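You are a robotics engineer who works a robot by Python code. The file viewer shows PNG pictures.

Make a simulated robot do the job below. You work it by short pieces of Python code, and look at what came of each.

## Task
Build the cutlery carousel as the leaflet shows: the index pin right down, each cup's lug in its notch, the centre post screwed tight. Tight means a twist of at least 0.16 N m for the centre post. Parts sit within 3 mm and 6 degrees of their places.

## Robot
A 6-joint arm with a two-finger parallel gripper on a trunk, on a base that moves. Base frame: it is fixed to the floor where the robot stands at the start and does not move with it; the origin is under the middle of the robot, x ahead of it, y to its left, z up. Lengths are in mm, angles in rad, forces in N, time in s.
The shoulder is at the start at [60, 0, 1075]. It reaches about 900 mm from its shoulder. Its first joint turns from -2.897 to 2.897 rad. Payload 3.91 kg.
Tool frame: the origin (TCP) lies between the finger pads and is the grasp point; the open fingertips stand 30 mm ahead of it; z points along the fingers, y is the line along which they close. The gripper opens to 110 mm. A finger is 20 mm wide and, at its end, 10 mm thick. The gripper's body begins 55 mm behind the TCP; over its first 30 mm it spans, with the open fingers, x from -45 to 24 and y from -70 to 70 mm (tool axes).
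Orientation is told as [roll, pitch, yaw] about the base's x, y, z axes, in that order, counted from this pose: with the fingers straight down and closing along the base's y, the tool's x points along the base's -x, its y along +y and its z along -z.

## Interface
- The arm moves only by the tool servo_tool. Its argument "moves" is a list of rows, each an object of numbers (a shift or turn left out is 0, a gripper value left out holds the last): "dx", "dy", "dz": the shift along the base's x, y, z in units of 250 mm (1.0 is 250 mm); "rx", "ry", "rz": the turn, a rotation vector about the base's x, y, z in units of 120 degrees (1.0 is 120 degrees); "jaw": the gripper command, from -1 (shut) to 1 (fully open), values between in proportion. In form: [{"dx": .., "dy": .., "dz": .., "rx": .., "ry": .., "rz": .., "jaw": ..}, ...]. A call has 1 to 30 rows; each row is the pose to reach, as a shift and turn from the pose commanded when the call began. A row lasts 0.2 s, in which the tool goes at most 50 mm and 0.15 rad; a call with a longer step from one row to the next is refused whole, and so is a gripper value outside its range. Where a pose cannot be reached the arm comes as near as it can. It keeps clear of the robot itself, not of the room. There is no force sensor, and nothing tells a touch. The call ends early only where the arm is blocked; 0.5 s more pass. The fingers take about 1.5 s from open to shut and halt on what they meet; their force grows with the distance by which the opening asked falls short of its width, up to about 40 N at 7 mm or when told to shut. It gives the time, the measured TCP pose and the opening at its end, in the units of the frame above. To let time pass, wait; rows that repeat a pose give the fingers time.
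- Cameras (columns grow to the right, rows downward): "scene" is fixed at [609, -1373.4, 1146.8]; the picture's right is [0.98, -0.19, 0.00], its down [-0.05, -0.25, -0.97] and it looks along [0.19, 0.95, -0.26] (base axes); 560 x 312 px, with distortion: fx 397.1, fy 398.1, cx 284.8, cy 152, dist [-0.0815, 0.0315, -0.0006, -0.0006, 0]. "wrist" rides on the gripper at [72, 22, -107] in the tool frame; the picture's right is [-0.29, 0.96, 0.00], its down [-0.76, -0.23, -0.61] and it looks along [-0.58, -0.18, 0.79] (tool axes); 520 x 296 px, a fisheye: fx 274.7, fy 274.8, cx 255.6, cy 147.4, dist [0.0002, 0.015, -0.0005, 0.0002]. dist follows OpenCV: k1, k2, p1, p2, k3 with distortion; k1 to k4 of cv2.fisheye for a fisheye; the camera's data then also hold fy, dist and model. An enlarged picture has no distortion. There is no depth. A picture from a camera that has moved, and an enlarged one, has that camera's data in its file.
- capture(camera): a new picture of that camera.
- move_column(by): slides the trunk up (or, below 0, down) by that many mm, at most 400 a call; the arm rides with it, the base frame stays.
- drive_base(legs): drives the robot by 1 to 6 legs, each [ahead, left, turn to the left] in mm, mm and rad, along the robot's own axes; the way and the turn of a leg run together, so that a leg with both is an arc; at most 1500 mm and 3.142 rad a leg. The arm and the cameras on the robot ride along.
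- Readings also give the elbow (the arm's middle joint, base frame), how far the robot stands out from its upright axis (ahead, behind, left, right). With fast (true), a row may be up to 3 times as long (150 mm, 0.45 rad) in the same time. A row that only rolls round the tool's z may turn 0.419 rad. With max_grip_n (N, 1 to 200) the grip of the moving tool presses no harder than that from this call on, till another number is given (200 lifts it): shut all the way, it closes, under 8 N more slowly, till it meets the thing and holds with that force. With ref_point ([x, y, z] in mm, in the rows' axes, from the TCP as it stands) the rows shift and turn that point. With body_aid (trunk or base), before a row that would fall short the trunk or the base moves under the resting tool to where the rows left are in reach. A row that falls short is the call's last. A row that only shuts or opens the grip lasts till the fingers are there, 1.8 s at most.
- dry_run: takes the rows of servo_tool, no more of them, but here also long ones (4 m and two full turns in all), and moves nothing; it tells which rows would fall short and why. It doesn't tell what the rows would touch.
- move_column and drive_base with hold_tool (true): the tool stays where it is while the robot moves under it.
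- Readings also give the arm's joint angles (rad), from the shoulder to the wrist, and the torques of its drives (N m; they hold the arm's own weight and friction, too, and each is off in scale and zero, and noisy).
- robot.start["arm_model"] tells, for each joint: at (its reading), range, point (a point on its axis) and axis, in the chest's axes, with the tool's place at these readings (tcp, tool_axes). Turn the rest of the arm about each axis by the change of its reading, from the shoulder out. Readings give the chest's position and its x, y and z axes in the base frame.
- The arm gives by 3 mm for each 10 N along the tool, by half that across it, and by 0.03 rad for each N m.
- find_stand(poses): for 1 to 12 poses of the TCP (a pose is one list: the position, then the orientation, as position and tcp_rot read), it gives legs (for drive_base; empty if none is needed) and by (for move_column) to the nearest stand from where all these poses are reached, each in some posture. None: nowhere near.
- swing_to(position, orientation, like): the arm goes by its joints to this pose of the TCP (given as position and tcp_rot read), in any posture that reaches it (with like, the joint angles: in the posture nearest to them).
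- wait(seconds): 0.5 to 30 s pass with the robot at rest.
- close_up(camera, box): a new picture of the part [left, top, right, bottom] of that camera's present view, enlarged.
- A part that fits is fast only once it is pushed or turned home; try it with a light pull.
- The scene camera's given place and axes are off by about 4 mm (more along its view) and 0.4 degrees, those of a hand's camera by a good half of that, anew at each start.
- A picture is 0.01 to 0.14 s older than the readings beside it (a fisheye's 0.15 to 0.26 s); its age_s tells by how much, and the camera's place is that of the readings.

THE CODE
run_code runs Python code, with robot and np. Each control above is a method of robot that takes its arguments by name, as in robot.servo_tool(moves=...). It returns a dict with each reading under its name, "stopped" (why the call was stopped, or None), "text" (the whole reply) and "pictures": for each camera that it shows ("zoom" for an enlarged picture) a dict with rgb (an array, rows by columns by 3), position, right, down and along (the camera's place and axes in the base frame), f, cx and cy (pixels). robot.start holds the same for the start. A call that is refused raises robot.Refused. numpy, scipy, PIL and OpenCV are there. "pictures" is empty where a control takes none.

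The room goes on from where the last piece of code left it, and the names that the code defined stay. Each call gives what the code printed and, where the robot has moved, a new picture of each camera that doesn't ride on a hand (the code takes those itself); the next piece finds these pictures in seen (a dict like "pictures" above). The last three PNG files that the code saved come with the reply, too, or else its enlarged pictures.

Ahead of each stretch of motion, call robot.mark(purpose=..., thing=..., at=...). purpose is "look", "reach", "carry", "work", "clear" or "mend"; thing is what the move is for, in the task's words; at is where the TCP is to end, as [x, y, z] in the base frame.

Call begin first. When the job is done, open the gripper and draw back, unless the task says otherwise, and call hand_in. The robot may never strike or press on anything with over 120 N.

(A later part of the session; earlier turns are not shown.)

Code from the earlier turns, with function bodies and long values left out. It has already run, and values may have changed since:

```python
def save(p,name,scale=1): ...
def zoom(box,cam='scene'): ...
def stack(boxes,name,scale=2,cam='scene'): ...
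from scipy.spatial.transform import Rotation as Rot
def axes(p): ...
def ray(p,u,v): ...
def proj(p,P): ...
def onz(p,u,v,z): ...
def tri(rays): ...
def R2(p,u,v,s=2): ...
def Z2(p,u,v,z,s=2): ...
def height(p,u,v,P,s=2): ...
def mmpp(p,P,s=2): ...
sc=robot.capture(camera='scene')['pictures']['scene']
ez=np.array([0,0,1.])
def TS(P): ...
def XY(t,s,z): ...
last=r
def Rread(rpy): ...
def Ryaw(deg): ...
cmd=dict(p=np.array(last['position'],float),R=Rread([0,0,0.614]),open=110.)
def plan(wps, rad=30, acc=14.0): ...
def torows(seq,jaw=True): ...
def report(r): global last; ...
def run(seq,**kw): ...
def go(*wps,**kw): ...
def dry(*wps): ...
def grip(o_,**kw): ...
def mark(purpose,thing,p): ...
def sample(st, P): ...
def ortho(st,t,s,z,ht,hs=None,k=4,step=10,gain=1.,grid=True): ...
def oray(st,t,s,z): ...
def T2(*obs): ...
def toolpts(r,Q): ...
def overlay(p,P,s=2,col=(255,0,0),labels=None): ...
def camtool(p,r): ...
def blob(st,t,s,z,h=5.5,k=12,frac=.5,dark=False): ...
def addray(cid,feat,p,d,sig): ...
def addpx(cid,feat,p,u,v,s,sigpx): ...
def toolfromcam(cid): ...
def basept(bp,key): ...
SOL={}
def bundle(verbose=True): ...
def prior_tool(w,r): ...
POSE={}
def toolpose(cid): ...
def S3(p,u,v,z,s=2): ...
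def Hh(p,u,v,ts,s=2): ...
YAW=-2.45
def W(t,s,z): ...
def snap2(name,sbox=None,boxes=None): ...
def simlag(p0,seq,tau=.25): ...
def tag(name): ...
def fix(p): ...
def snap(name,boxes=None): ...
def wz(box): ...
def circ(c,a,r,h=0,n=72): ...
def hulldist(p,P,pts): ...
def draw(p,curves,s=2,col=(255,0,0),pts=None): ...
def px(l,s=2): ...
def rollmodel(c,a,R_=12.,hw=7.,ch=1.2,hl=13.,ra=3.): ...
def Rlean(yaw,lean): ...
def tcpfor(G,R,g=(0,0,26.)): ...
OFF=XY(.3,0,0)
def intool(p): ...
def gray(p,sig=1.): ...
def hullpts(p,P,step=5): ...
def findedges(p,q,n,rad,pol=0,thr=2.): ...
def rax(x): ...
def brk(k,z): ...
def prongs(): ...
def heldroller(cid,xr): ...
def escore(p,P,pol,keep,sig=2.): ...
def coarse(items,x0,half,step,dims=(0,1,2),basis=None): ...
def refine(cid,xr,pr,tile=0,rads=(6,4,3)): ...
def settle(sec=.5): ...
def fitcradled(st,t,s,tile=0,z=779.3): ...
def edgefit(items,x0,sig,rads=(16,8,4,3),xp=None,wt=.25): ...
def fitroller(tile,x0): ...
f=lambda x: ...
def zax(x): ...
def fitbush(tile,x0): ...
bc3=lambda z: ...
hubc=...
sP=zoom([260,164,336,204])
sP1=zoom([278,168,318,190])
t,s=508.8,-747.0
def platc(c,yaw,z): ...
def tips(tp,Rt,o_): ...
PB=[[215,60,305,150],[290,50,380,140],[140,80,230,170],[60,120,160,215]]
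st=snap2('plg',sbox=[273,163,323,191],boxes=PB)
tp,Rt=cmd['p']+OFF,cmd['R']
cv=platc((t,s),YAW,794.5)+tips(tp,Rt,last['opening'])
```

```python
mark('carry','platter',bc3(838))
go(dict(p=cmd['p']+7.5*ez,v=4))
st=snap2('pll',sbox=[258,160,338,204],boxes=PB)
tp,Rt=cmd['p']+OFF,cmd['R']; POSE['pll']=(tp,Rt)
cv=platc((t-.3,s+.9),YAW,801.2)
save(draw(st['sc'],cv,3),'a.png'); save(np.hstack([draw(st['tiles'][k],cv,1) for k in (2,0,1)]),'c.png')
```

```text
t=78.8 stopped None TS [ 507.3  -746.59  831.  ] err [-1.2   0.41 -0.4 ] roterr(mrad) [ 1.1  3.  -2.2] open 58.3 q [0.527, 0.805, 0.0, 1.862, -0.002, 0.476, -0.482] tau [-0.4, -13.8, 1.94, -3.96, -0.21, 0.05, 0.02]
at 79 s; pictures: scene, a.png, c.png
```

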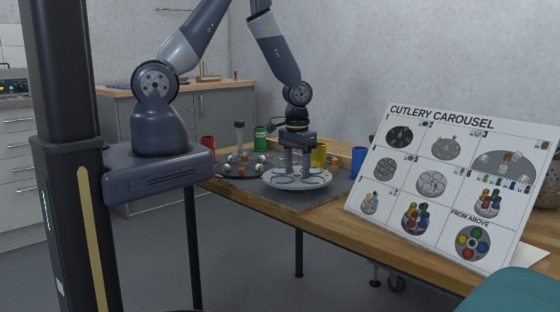

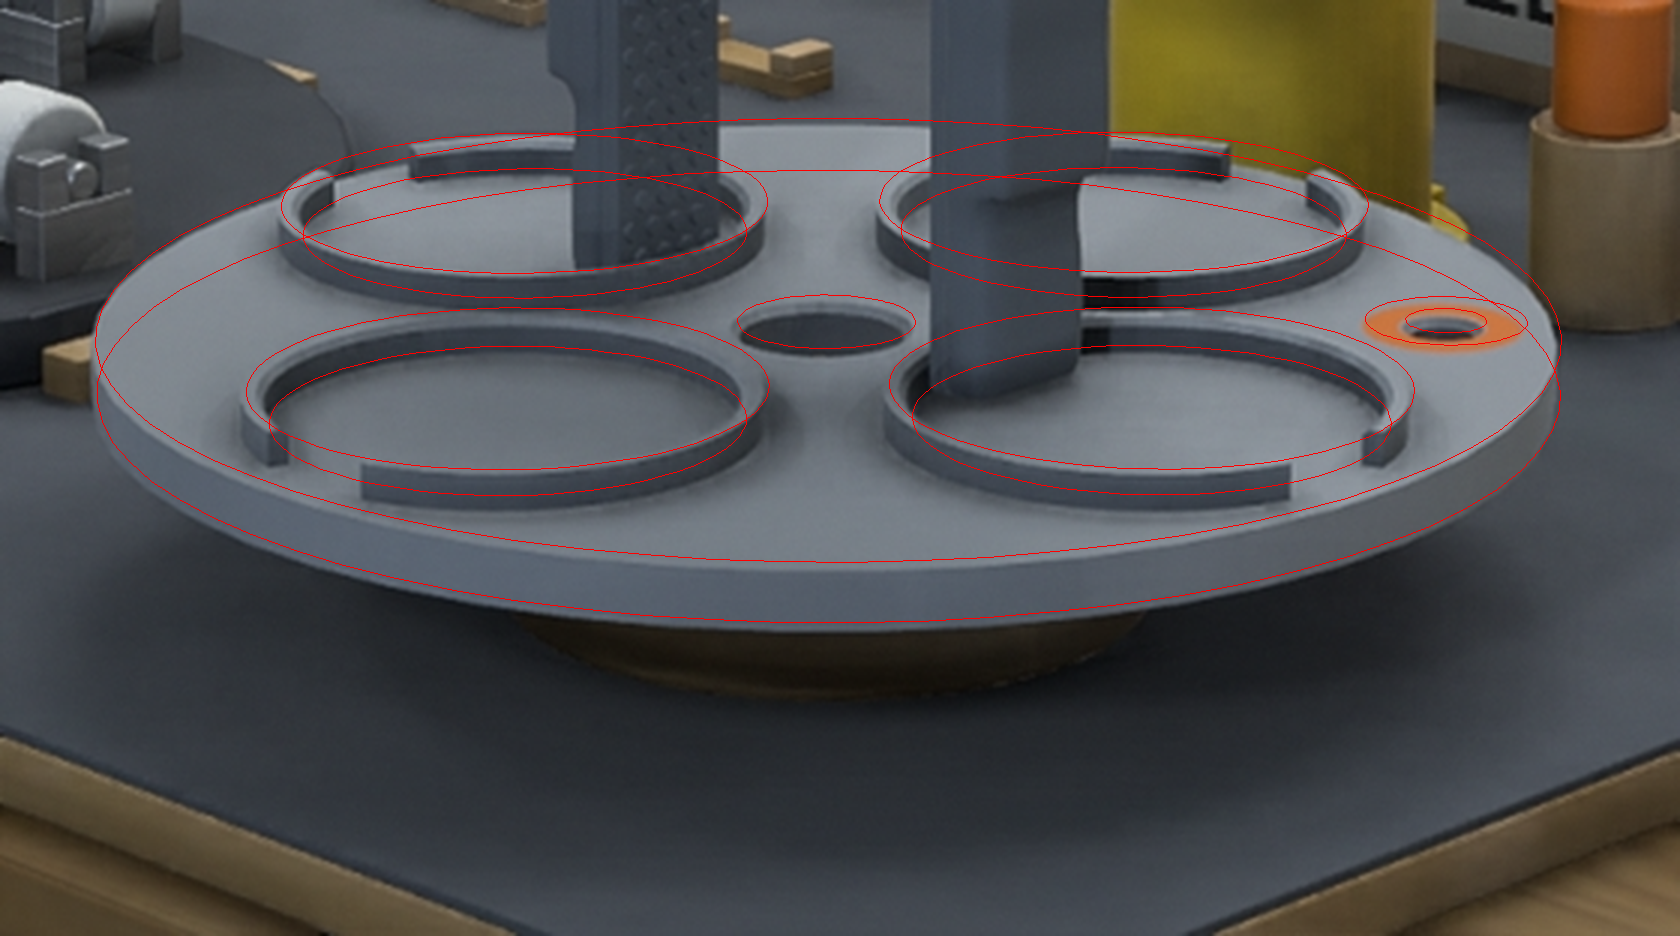

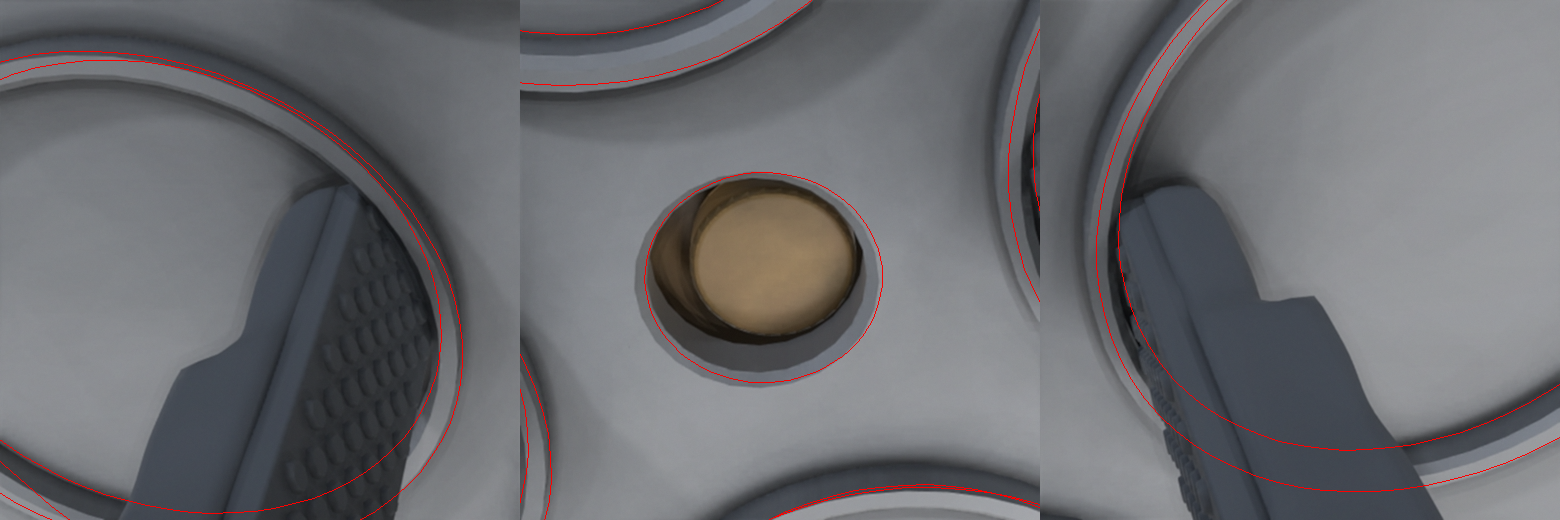

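```python
def fitplat(st,x0):
    T=[intool(t_) for t_ in st['tiles'][:3]]; up_=np.array([.29,.957])
    def ring(x,k,r_,h):
        Rr=Rot.from_rotvec([x[4],x[5],x[3]]); a_=k*np.pi/2
        return x[:3]+Rr.apply(circ([x[7]*np.cos(a_),x[7]*np.sin(a_),0],[0,0,1],r_,h,n=120))
    def facing(p,fn):  # far side of a ring's top edge is a true silhouette
        return None
    items=[(T[0],lambda x:circ(x[:3],[0,0,1],x[6]),0,None)]
    items+=[(T[0],lambda x:ring(x,0,x[8],-5),1,None),(T[1],lambda x:ring(x,1,x[8],-5),1,lambda q,n:n@up_<.3),(T[2],lambda x:ring(x,3,x[8],-5),1,lambda q,n:n@up_<.3),(T[0],lambda x:ring(x,2,x[8],-5),1,None),(T[0],lambda x:ring(x,1,x[8],-5),1,None),(T[0],lambda x:ring(x,3,x[8],-5),1,None)]
    x,ims=edgefit(items,x0,[1,1,.2,.02,.003,.003,.3,.2,.3],rads=(8,4,3)); print('platter in tool',x[:3],np.degrees(x[3:6]),x[6:]); return x,ims
xp_,ims=fitplat(st,[.5,.2,30.3,0,0,0,12.3,60,34.5]); save(np.hstack([ims[2],ims[0],ims[1]]),'c.png',.6)
gp=xp_[:3].copy()
Rp=Ryaw(-92.35+np.degrees(xp_[3]))
print(TS(Rp.apply(Rot.from_rotvec([0,0,xp_[3]]).apply([-59.9,-59.9,0]))), TS(SOL['pts']['sock']-bc3(0)))
wps=[dict(p=cmd['p']+46*ez,v=16,r=15),dict(p=tcpfor(bc3(848)-OFF,Rp,gp),R=Rp,v=30,r=5),dict(p=tcpfor(bc3(836)-OFF,Rp,gp),v=6)]
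dry(*wps)
```

```text
edges [145, 62, 85, 123, 53, 63, 29] median px 0.22 inliers 0.97
platter in tool [ 0.27  0.04 30.34] [ 0.05 -0.01  0.02] [12.49 59.88 34.53]
[-62.31 -57.39   0.  ] [-62.26 -57.38 795.75]
23 rows
every row is in reach
at 79 s; pictures: scene, c.png
```

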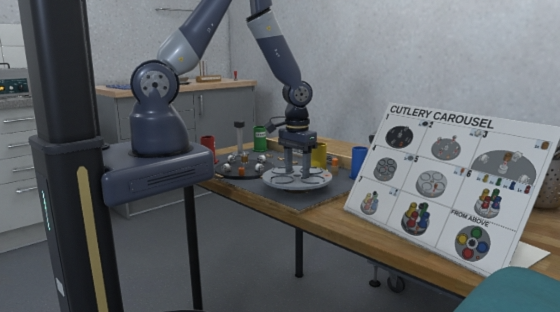

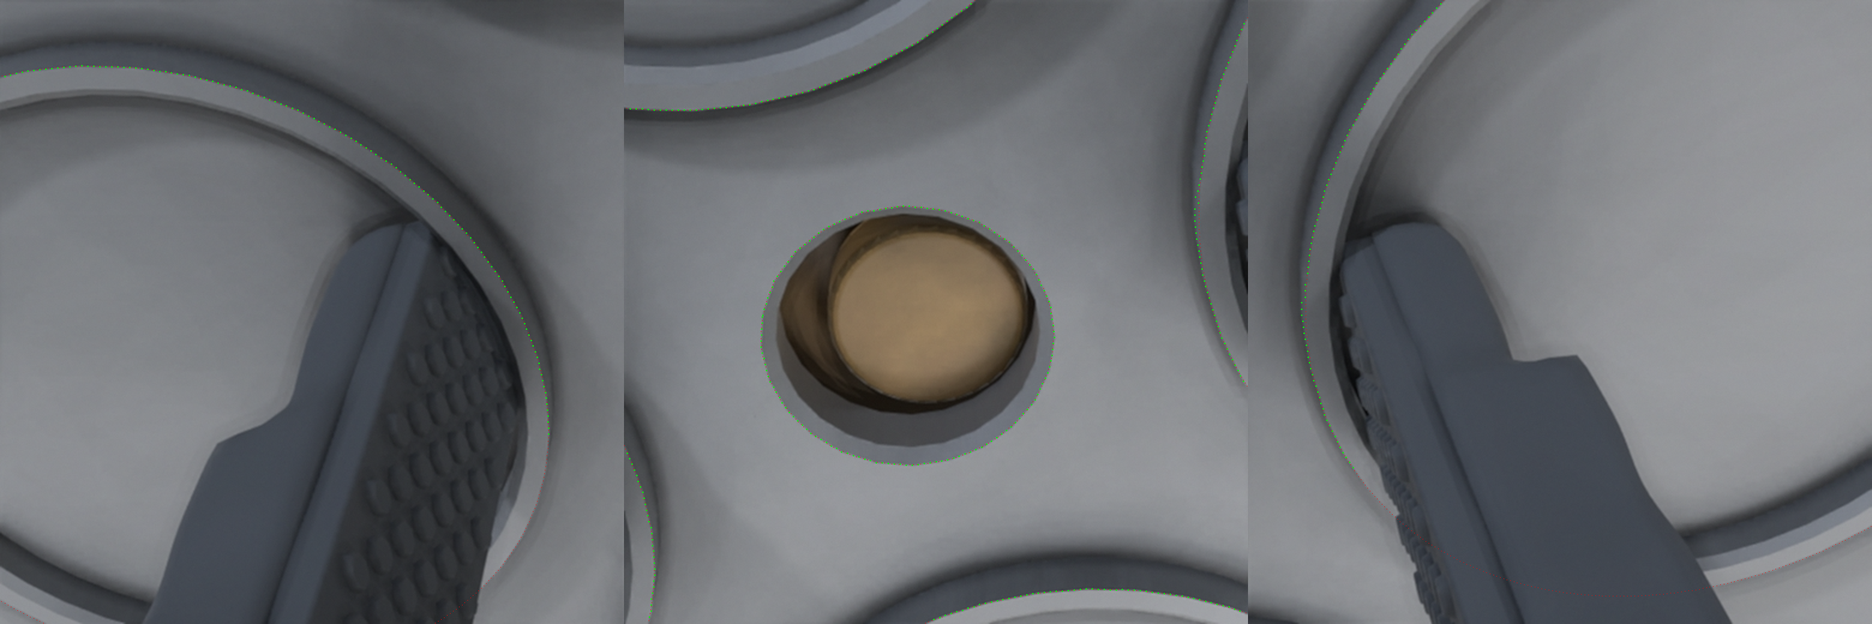

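```python
wps=[dict(p=cmd['p']+46*ez,v=16,r=15),dict(p=tcpfor(bc3(848)-OFF,Rp,gp),R=Rp,v=30,r=5),dict(p=tcpfor(bc3(826)-OFF,Rp,gp),v=6)]
go(*wps)
settle()
st=snap2('plp',sbox=[205,143,277,183],boxes=PB)
tp,Rt=cmd['p']+OFF,cmd['R']; POSE['plp']=(tp,Rt)
cv=platc(SOL['base'][:2],-92.35,826)+hubc()+[circ(bc3(813.4),ez,10.4),circ(bc3(813.4),ez,7.15),circ(SOL['pts']['sock'],ez,9)]
save(draw(st['sc'],cv,3),'a.png'); save(draw(st['tiles'][0],cv,2),'b.png'); save(st['w'],'c.png',2)
```

```text
t=84.2 stopped None TS [ 518.48 -501.29  856.7 ] err [-0.73 -0.05  0.36] roterr(mrad) [-2.1 -2.9  1.9] open 58.4 q [-0.182, 0.689, 0.0, 1.984, -0.002, 0.466, 1.791] tau [-0.06, -12.04, 1.86, -4.28, -0.07, -0.07, -0.06]
t=84.7 stopped None TS [ 518.28 -501.39  856.9 ] err [-0.93 -0.15  0.56] roterr(mrad) [-2.1 -2.9  1.9] open 58.4 q [-0.182, 0.688, 0.0, 1.984, -0.002, 0.468, 1.791] tau [-0.83, -12.01, 1.96, -4.74, -0.09, 0.08, 0.02]
at 85 s; pictures: scene, a.png, b.png, c.png
```

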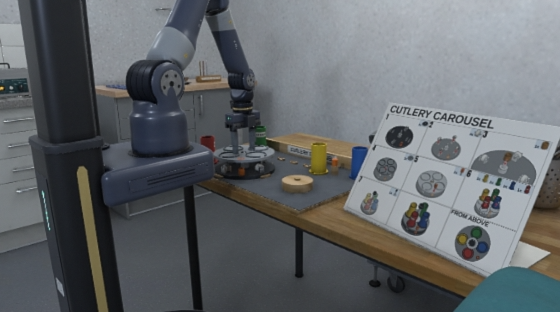

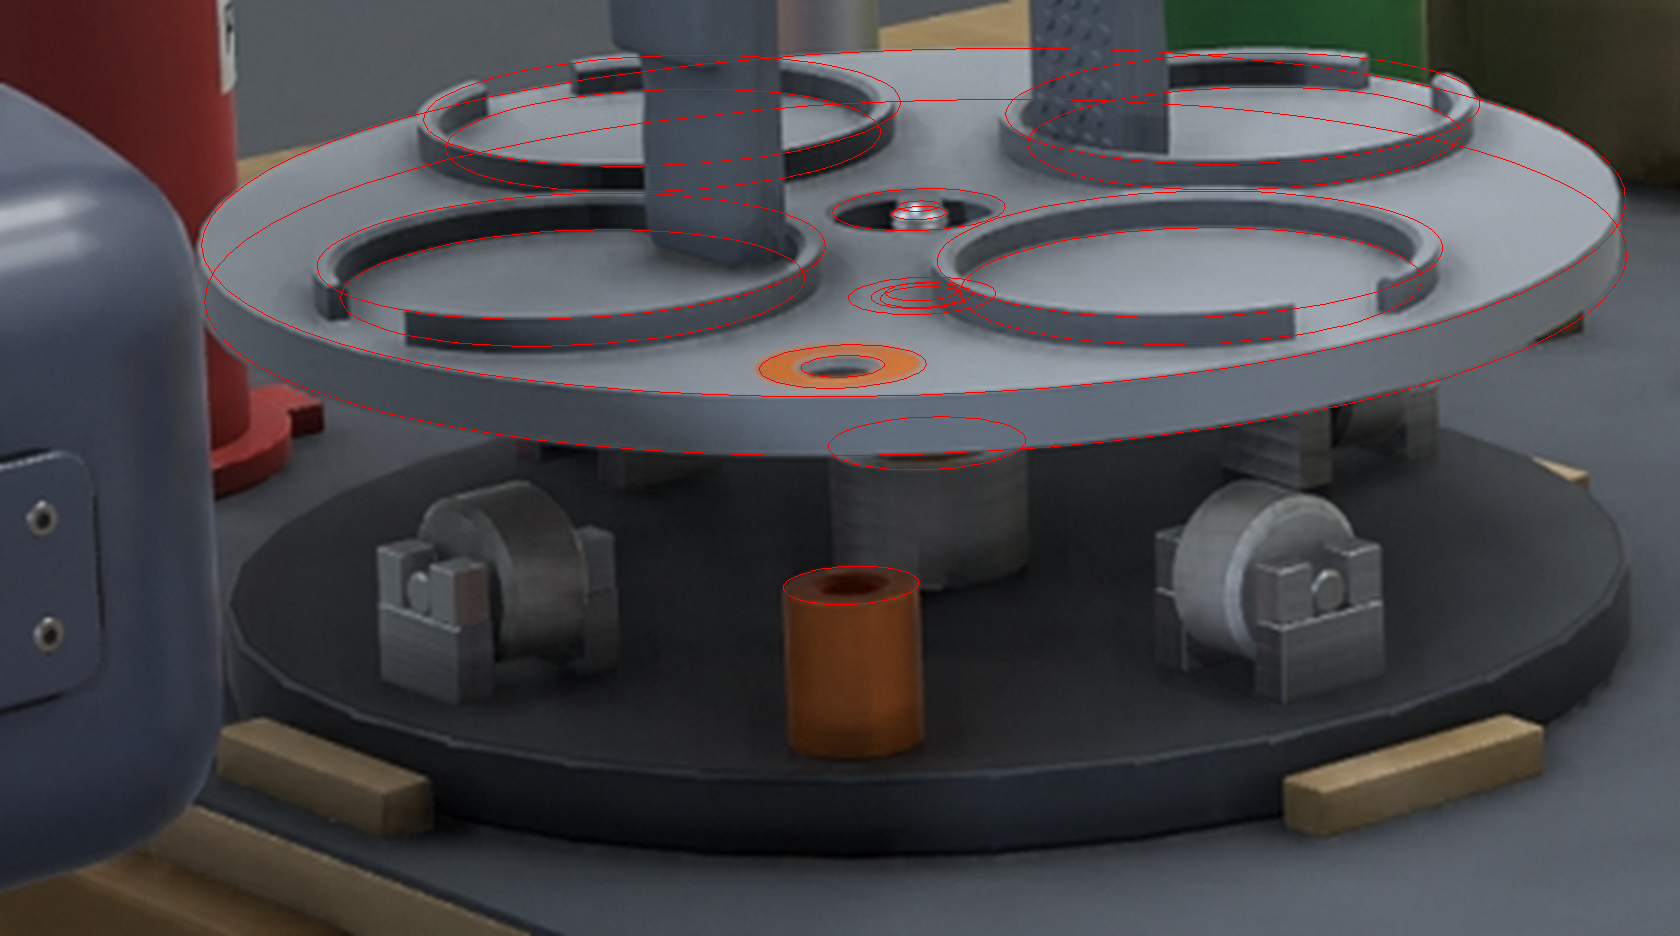

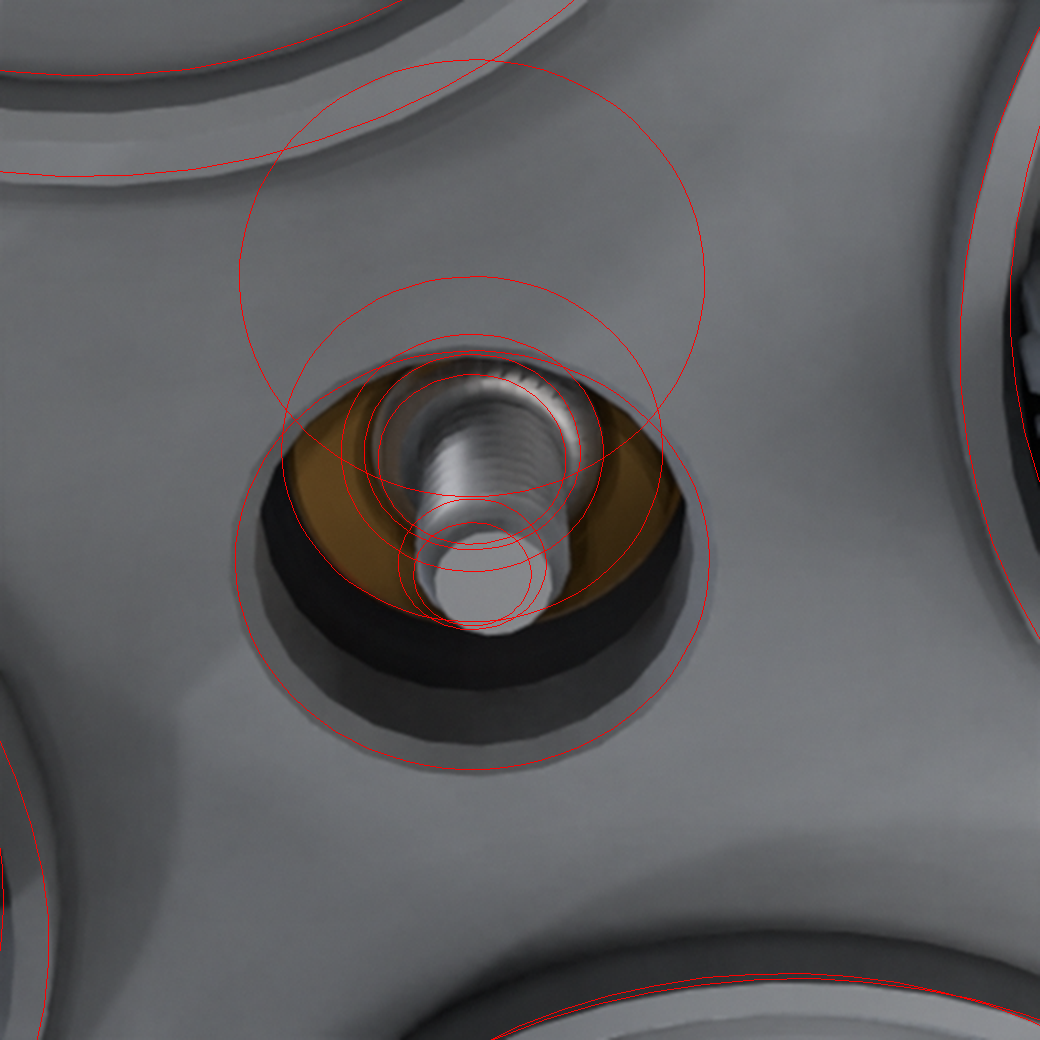

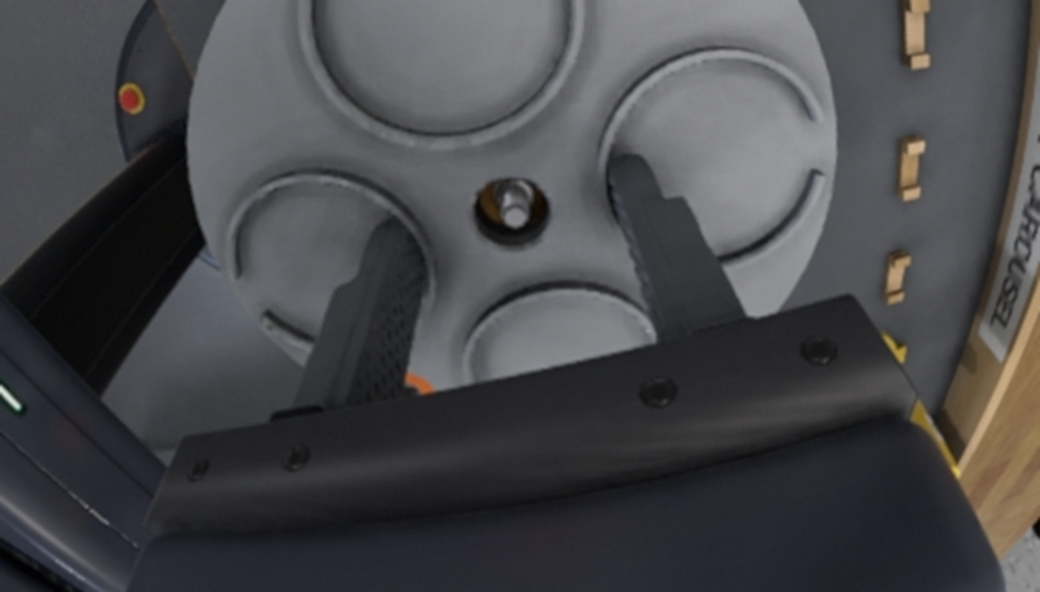

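```python
p0=cmd['p'].copy(); d=XY(.8,-.25,0)
go(dict(p=p0+d-1.5*ez,v=3,r=1),dict(p=p0+d-18.6*ez,v=4))
settle()
st=snap2('plq',sbox=[205,143,277,183],boxes=PB)
tp,Rt=cmd['p']+OFF,cmd['R']
cv=platc(SOL['base'][:2],-92.35,808)+[circ(SOL['pts']['sock'],ez,9)]
save(draw(st['sc'],cv,3),'a.png'); save(st['tiles'][0],'b.png',2)
```

```text
t=86.1 stopped None TS [ 520.44 -501.45  838.3 ] err [0.43 0.04 0.56] roterr(mrad) [-0.1 -3.   1.9] open 58.4 q [-0.182, 0.745, 0.0, 1.976, 0.0, 0.417, 1.787] tau [-0.57, -11.11, 2.11, -3.86, -0.07, 0.0, -0.01]
t=86.6 stopped None TS [ 520.22 -501.42  838.2 ] err [0.21 0.07 0.46] roterr(mrad) [-0.1 -2.   1.9] open 58.4 q [-0.18, 0.745, 0.0, 1.976, 0.002, 0.417, 1.785] tau [-0.52, -11.84, 1.61, -3.7, -0.12, 0.04, -0.02]
at 87 s; pictures: scene, a.png, b.png
```

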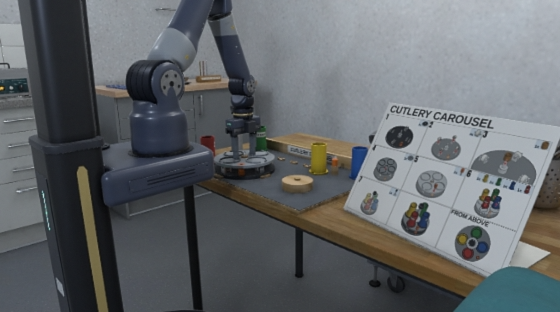

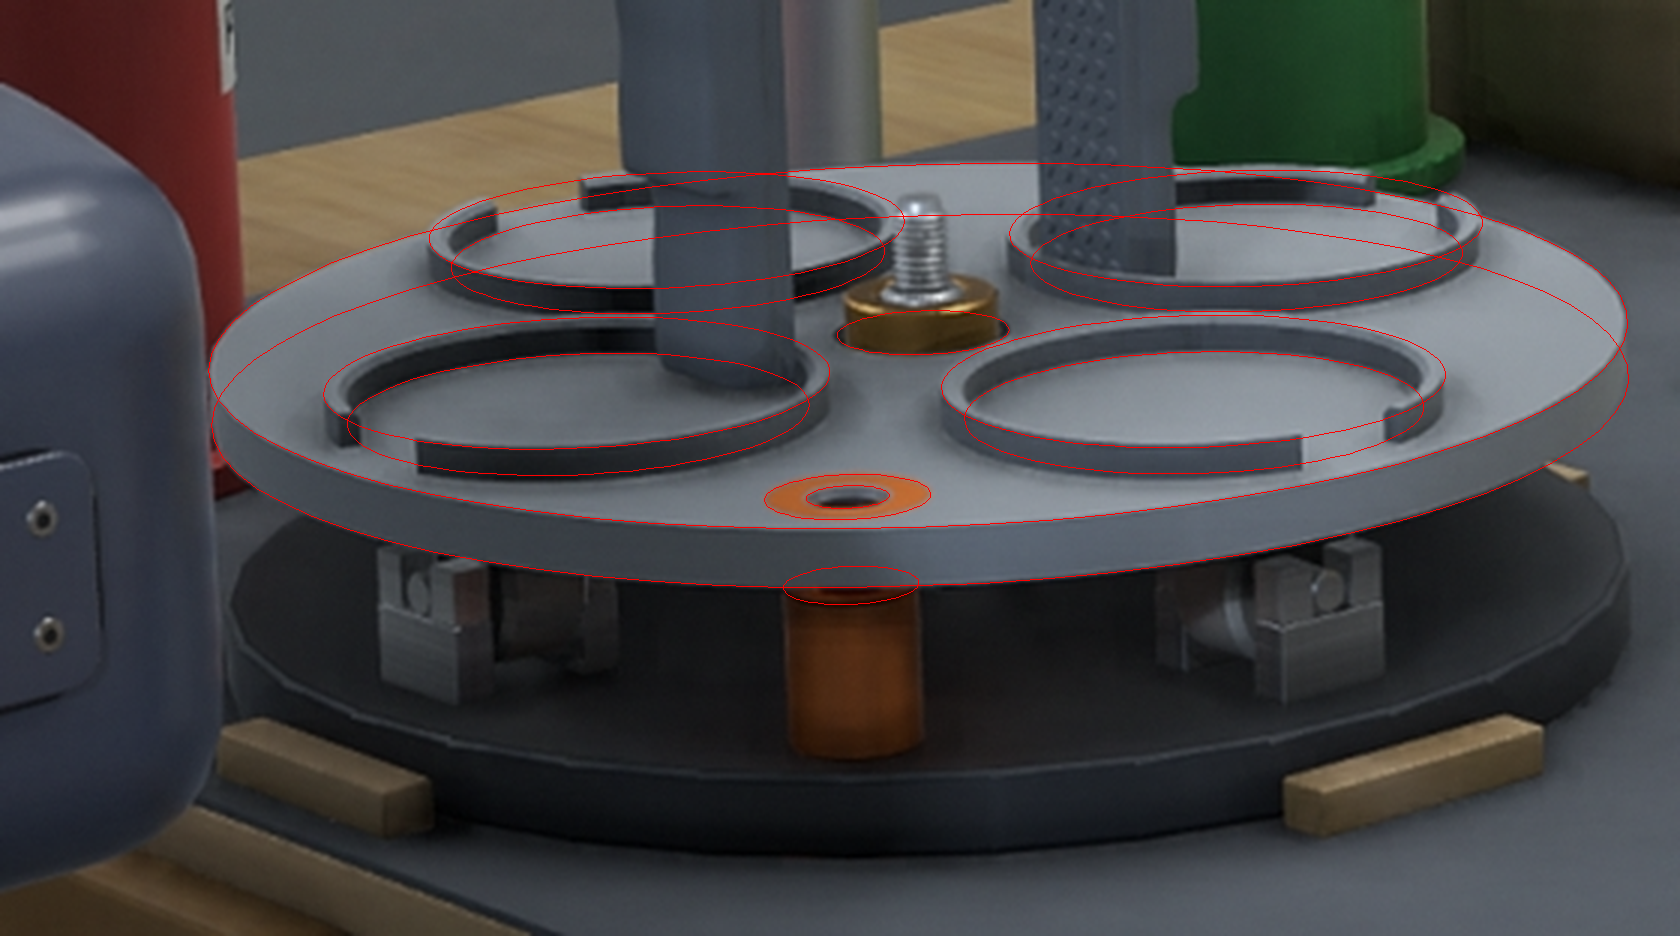

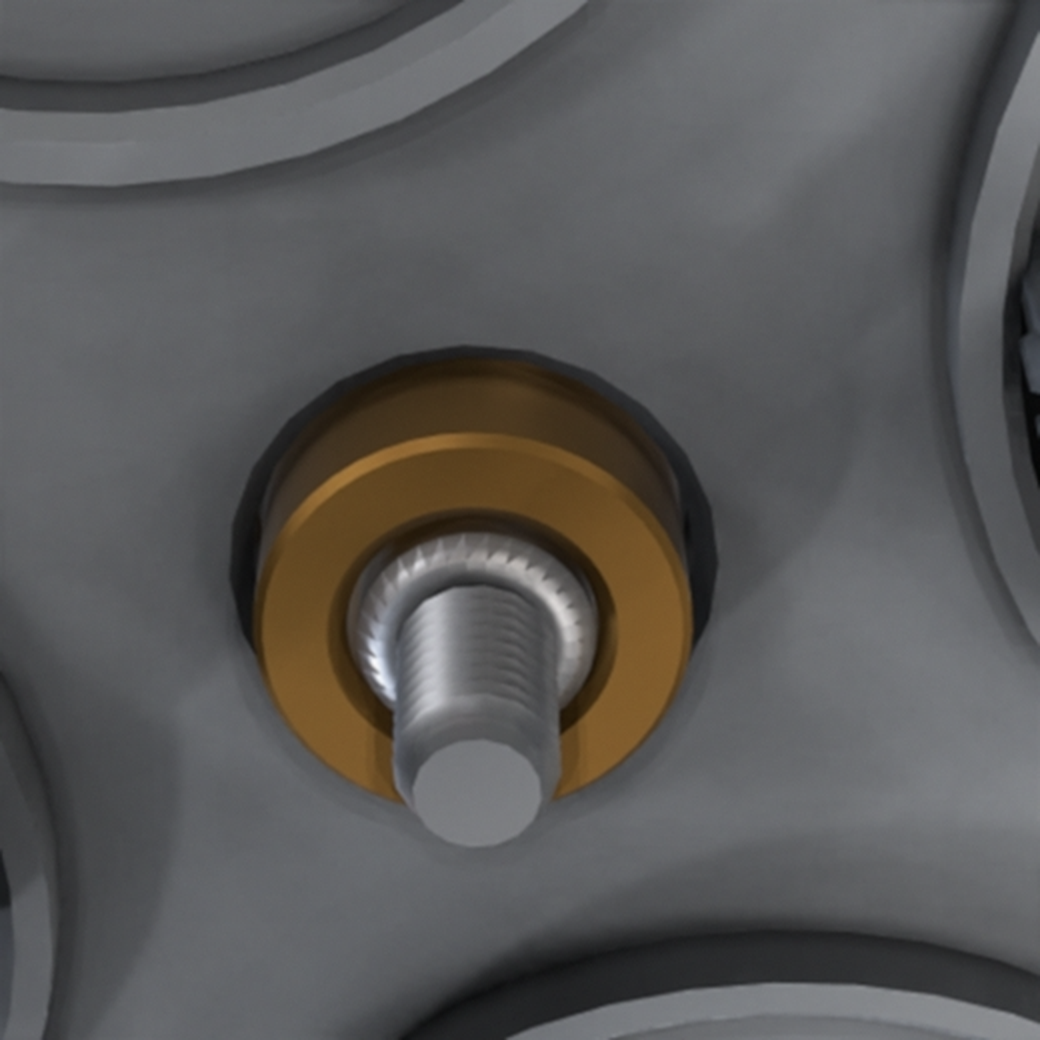

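```python
u,v=proj(fix(sc),XY(685,-750,795))[0]; zp=zoom([u-21,v-12,u+21,v+12]); save(zp,'b.png',2)
save(np.hstack([ortho('s1',690,-750,816,25,k=12,step=5),ortho('s1',715,-820,768,50,k=6,step=10)]),'a.png')
save(np.vstack([zoom([380,162,422,186])['rgb'],zoom([426,158,452,172])['rgb']]),'c.png',2)
```

```text
at 87 s; pictures: b.png, a.png, c.png
```

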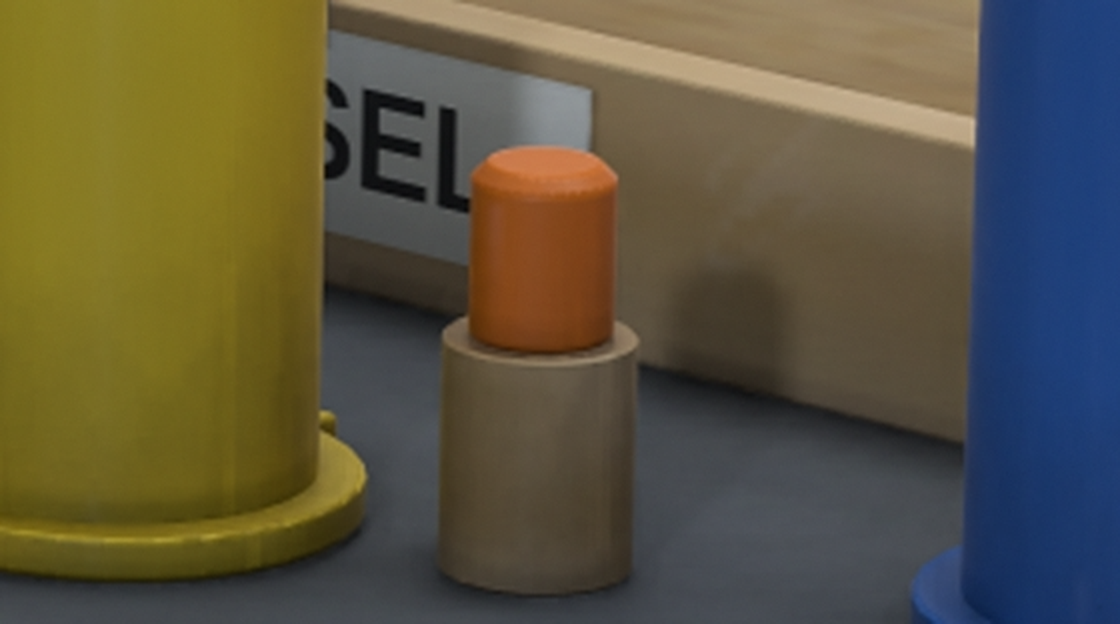

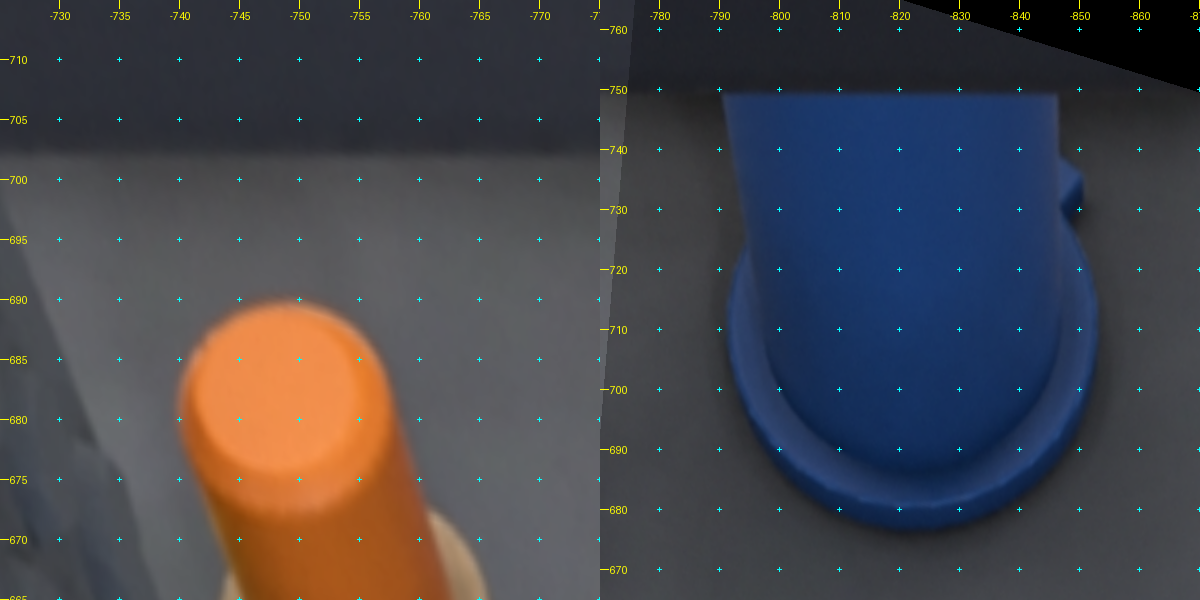

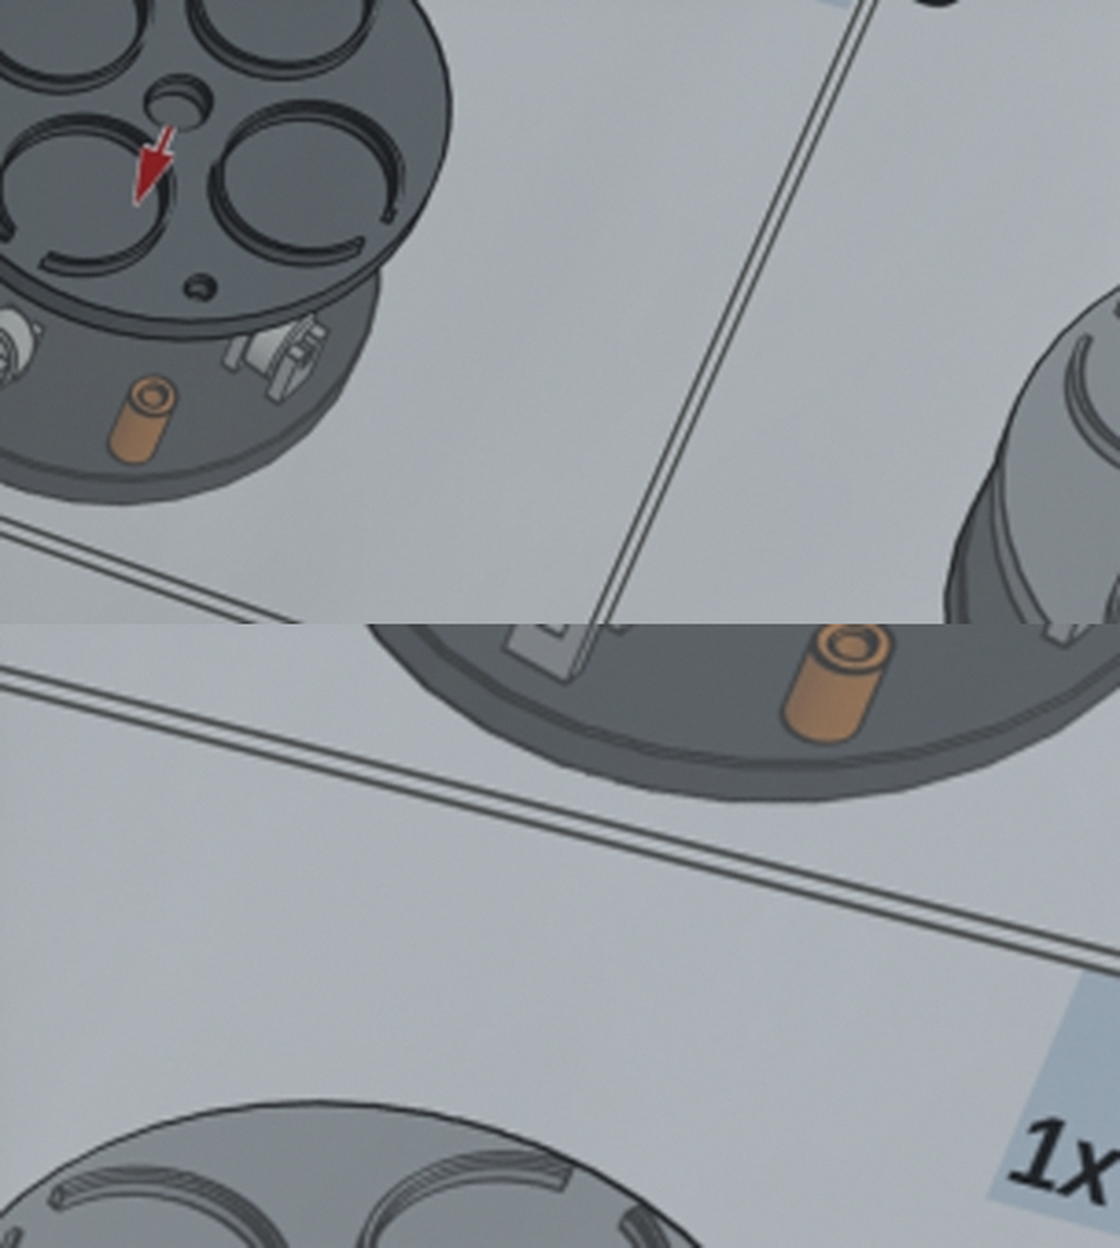

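```python
P,e=tri([oray('s1',682.2,-748.1,816),ray(fix(zp),*px((545,162)))]); pinp=TS(P); print(pinp,e,'head foot',Hh(zp,541,333,pinp),'dia',146*mmpp(fix(zp),P),'holder foot',Hh(zp,535,566,pinp))
mark('clear','platter',cmd['p']+45*ez)
grip(70)
t,s=pinp[:2]
mark('reach','index pin',W(t,s,826))
go(dict(p=cmd['p']+66*ez,v=25,r=28),dict(p=W(t,s,906),open=34,v=42,r=14),dict(p=W(t,s,860),v=18,r=0),dict(p=W(t,s,826),v=10))
st=snap2('ih',boxes=[[215,60,305,150]])
save(st['tiles'][0],'a.png',2); save(st['sc'],'b.png',2); 
z_=zoom([205,143,277,183]); save(draw(z_,cv,3),'c.png')
```

```text
[ 684.55 -747.43  813.63] [0.1, 0.1] head foot 791.9302948486672 dia 17.848474843370926 holder foot 761.9911013758262
t=87.1 stopped None TS [ 520.19 -501.64  838.1 ] err [ 0.18 -0.15  0.36] roterr(mrad) [-0.1 -2.   1.9] open 69.8 q [-0.18, 0.747, 0.0, 1.976, 0.002, 0.417, 1.785] tau [-0.97, -11.55, 2.09, -3.03, -0.18, 0.07, -0.02]
t=90.9 stopped None TS [ 683.53 -747.9   826.3 ] err [-0.72 -0.48  0.3 ] roterr(mrad) [0.2 4.  0.9] open 34.2 q [0.358, 1.052, 0.0, 1.262, -0.002, 0.831, 1.25] tau [-0.65, -16.69, 1.74, -6.5, -0.15, 0.02, 0.07]
at 91 s; pictures: scene, a.png, b.png, c.png
```

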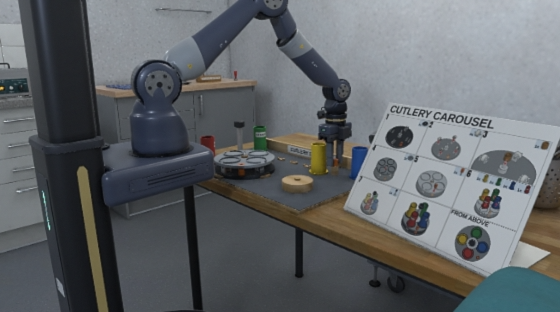

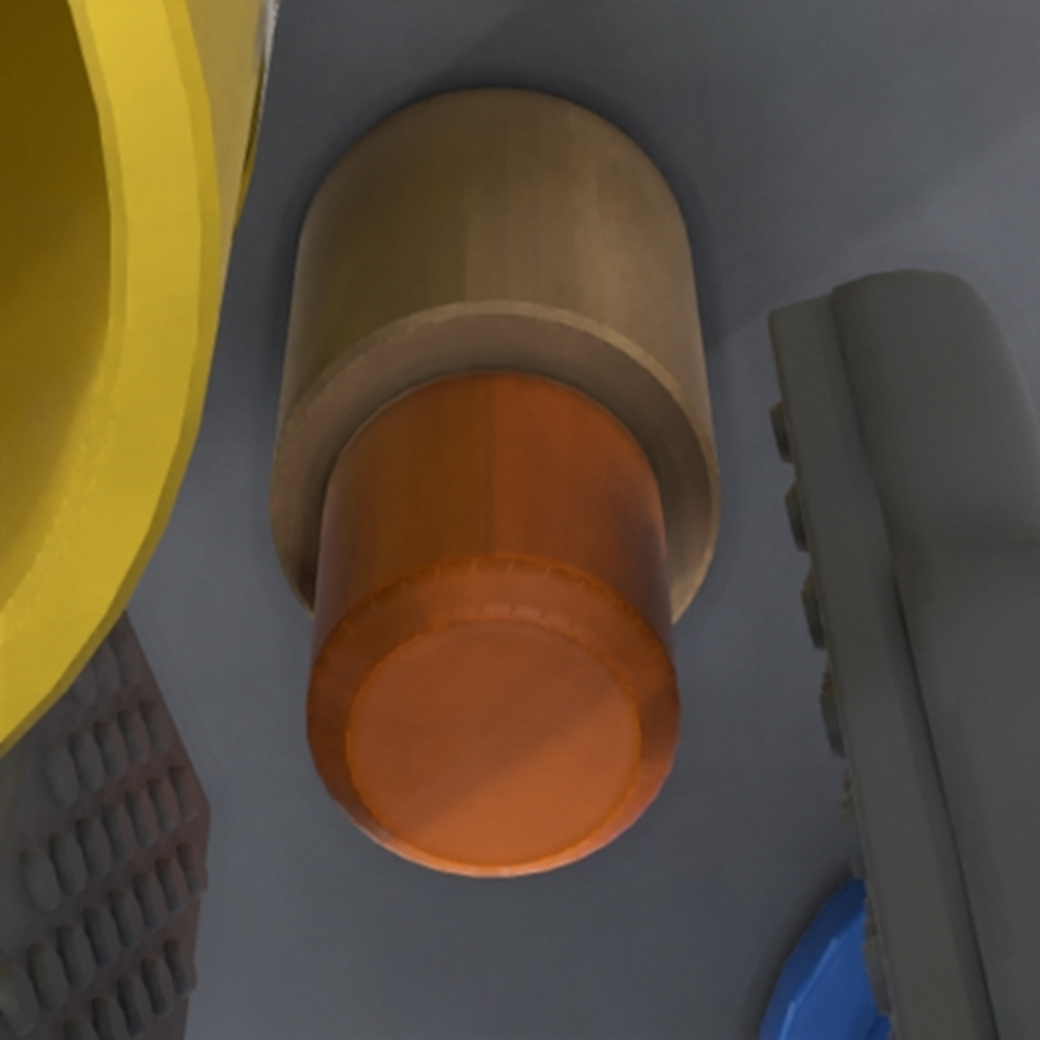

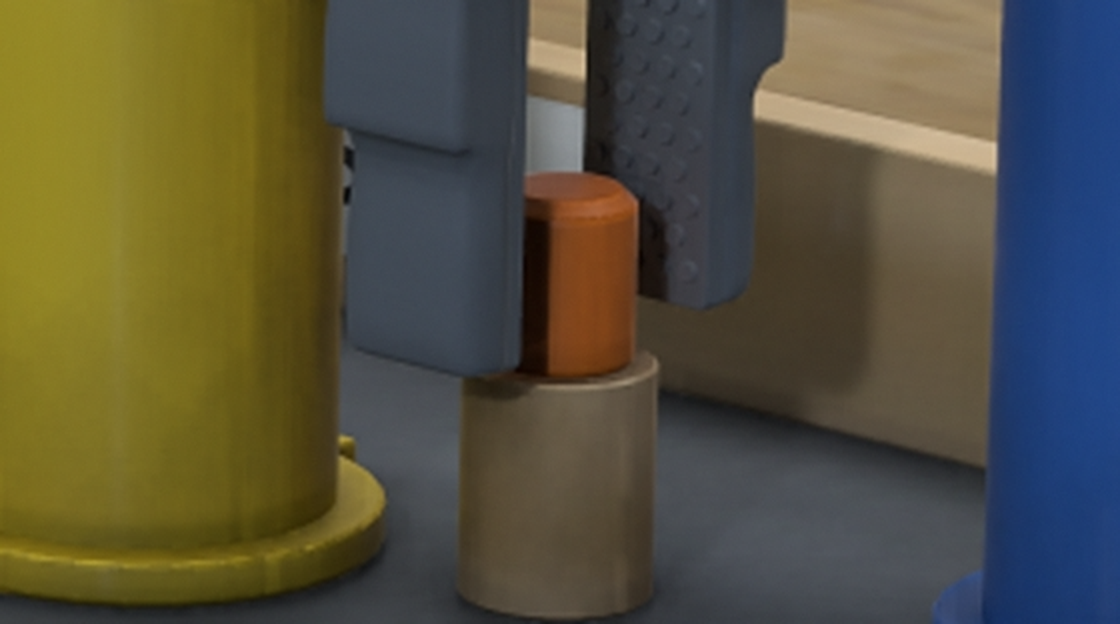

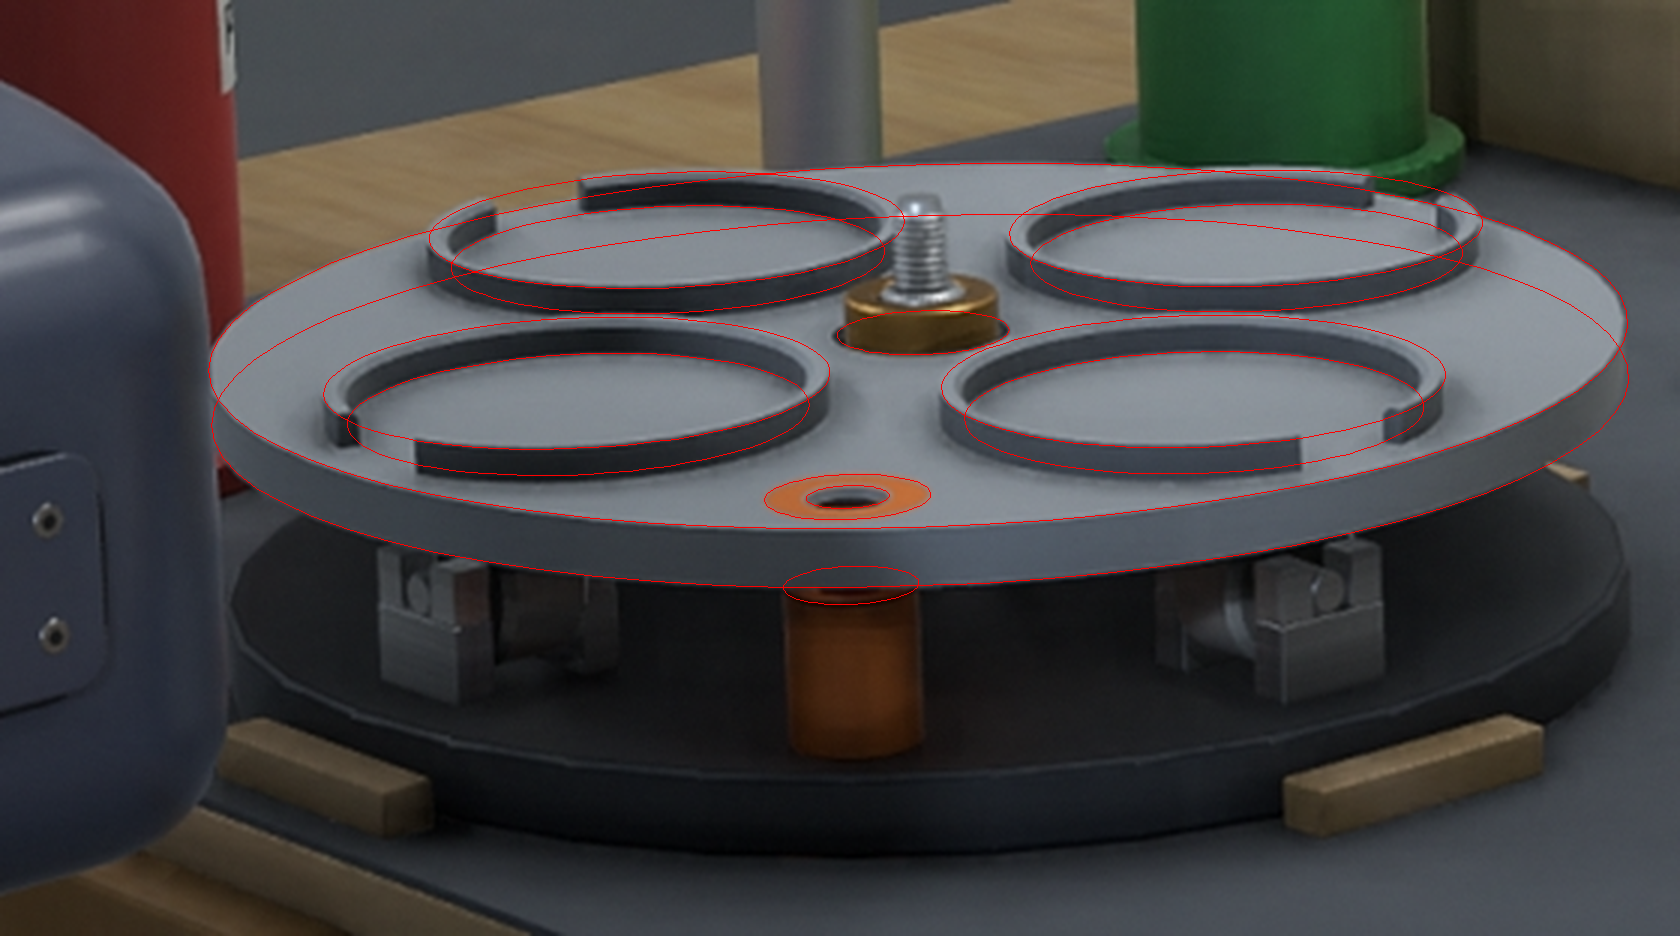

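```python
grip(0,max_grip_n=30)
st=snap2('ig',boxes=[[215,60,305,150]])
def fitpin(tile,x0):
    p=intool(tile); up_=np.array([.29,.957]); side=np.array([.957,-.29])
    C=lambda x,r_,h:circ(x[:3],zax(x),r_,h)
    items=[(p,lambda x:np.vstack([C(x,x[5]-2,0),C(x,x[5],2),C(x,x[5],x[6]-.5)]),0,lambda q,n:(n@side)<.75),(p,lambda x:C(x,x[5]-2,0),0,None)]
    xs=coarse(items,x0,1.5,.3,dims=(0,1))
    x,ims=edgefit(items,xs,[2,.5,.4,.02,.005,.2,.3],rads=(5,3,3),xp=x0); print('pin in tool',x[:3],np.degrees(x[3:5]),x[5:]); return x,ims[0]
xi,im=fitpin(st['tiles'][0],[0,0,12.7,0,0,8.95,21.8]); save(im,'c.png')
if 15<last['opening']<19.5:
    gi=np.array([xi[0],xi[1],xi[2]+xi[6]])  # underside of the head
    sk=SOL['pts']['sock'].copy(); sk[2]=0
    p0=cmd['p'].copy()
    mark('carry','index pin',tcpfor(sk+808*ez,cmd['R'],gi))
    go(dict(p=p0+30*ez,v=12,r=0),dict(p=p0+52*ez,v=22,r=10),dict(p=p0+XY(-85,10,66),v=34,r=30),dict(p=tcpfor(sk+858*ez-OFF,cmd['R'],gi),v=42,r=5),dict(p=tcpfor(sk+843*ez-OFF,cmd['R'],gi),v=8))
    settle()
    u,v=proj(fix(sc),sk+828*ez)[0]
    st=snap2('ip',sbox=[u-21,v-12,u+21,v+12],boxes=[[210,35,300,125],[215,60,305,150]])
    tp,Rt=cmd['p']+OFF,cmd['R']; POSE['ip']=(tp,Rt)
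    cv=[circ(sk+808*ez,ez,11),circ(sk+808*ez,ez,5.5)]+[tp+Rt.apply(circ(gi,[0,0,1],r_,h)) for r_,h in((8.95,0),(4,0),(4,24))]
    save(draw(st['tiles'][0],cv),'a.png'); save(draw(st['sc'],cv),'b.png')
```

```text
t=92.1 stopped None TS [ 683.51 -747.77  826.  ] err [-0.74 -0.34  0.  ] roterr(mrad) [ 3.8 -5.2  1.9] open 16.6 q [0.361, 1.049, 0.0, 1.272, 0.005, 0.815, 1.243] tau [0.74, -16.5, 2.07, -5.63, -0.11, 0.2, 0.01]
edges [101, 81] median px 0.37 inliers 0.88
pin in tool [-1.83 -0.07 12.6 ] [ 0.38 -0.09] [ 9.04 21.84]
t=95.7 stopped None TS [ 455.18 -556.23  876.9 ] err [-1.97  0.3  -0.54] roterr(mrad) [4.  0.8 1.9] open 16.6 q [-0.017, 0.536, 0.0, 2.197, 0.007, 0.408, 1.618] tau [0.1, -9.08, 1.93, -2.64, -0.13, 0.1, 0.0]
t=96.2 stopped None TS [ 454.92 -556.42  877.1 ] err [-2.22  0.11 -0.34] roterr(mrad) [2.  0.9 1.9] open 16.6 q [-0.017, 0.534, 0.0, 2.197, 0.007, 0.408, 1.618] tau [-0.8, -8.7, 1.81, -3.39, -0.12, 0.05, 0.02]
at 96 s; pictures: scene, c.png, a.png, b.png
```

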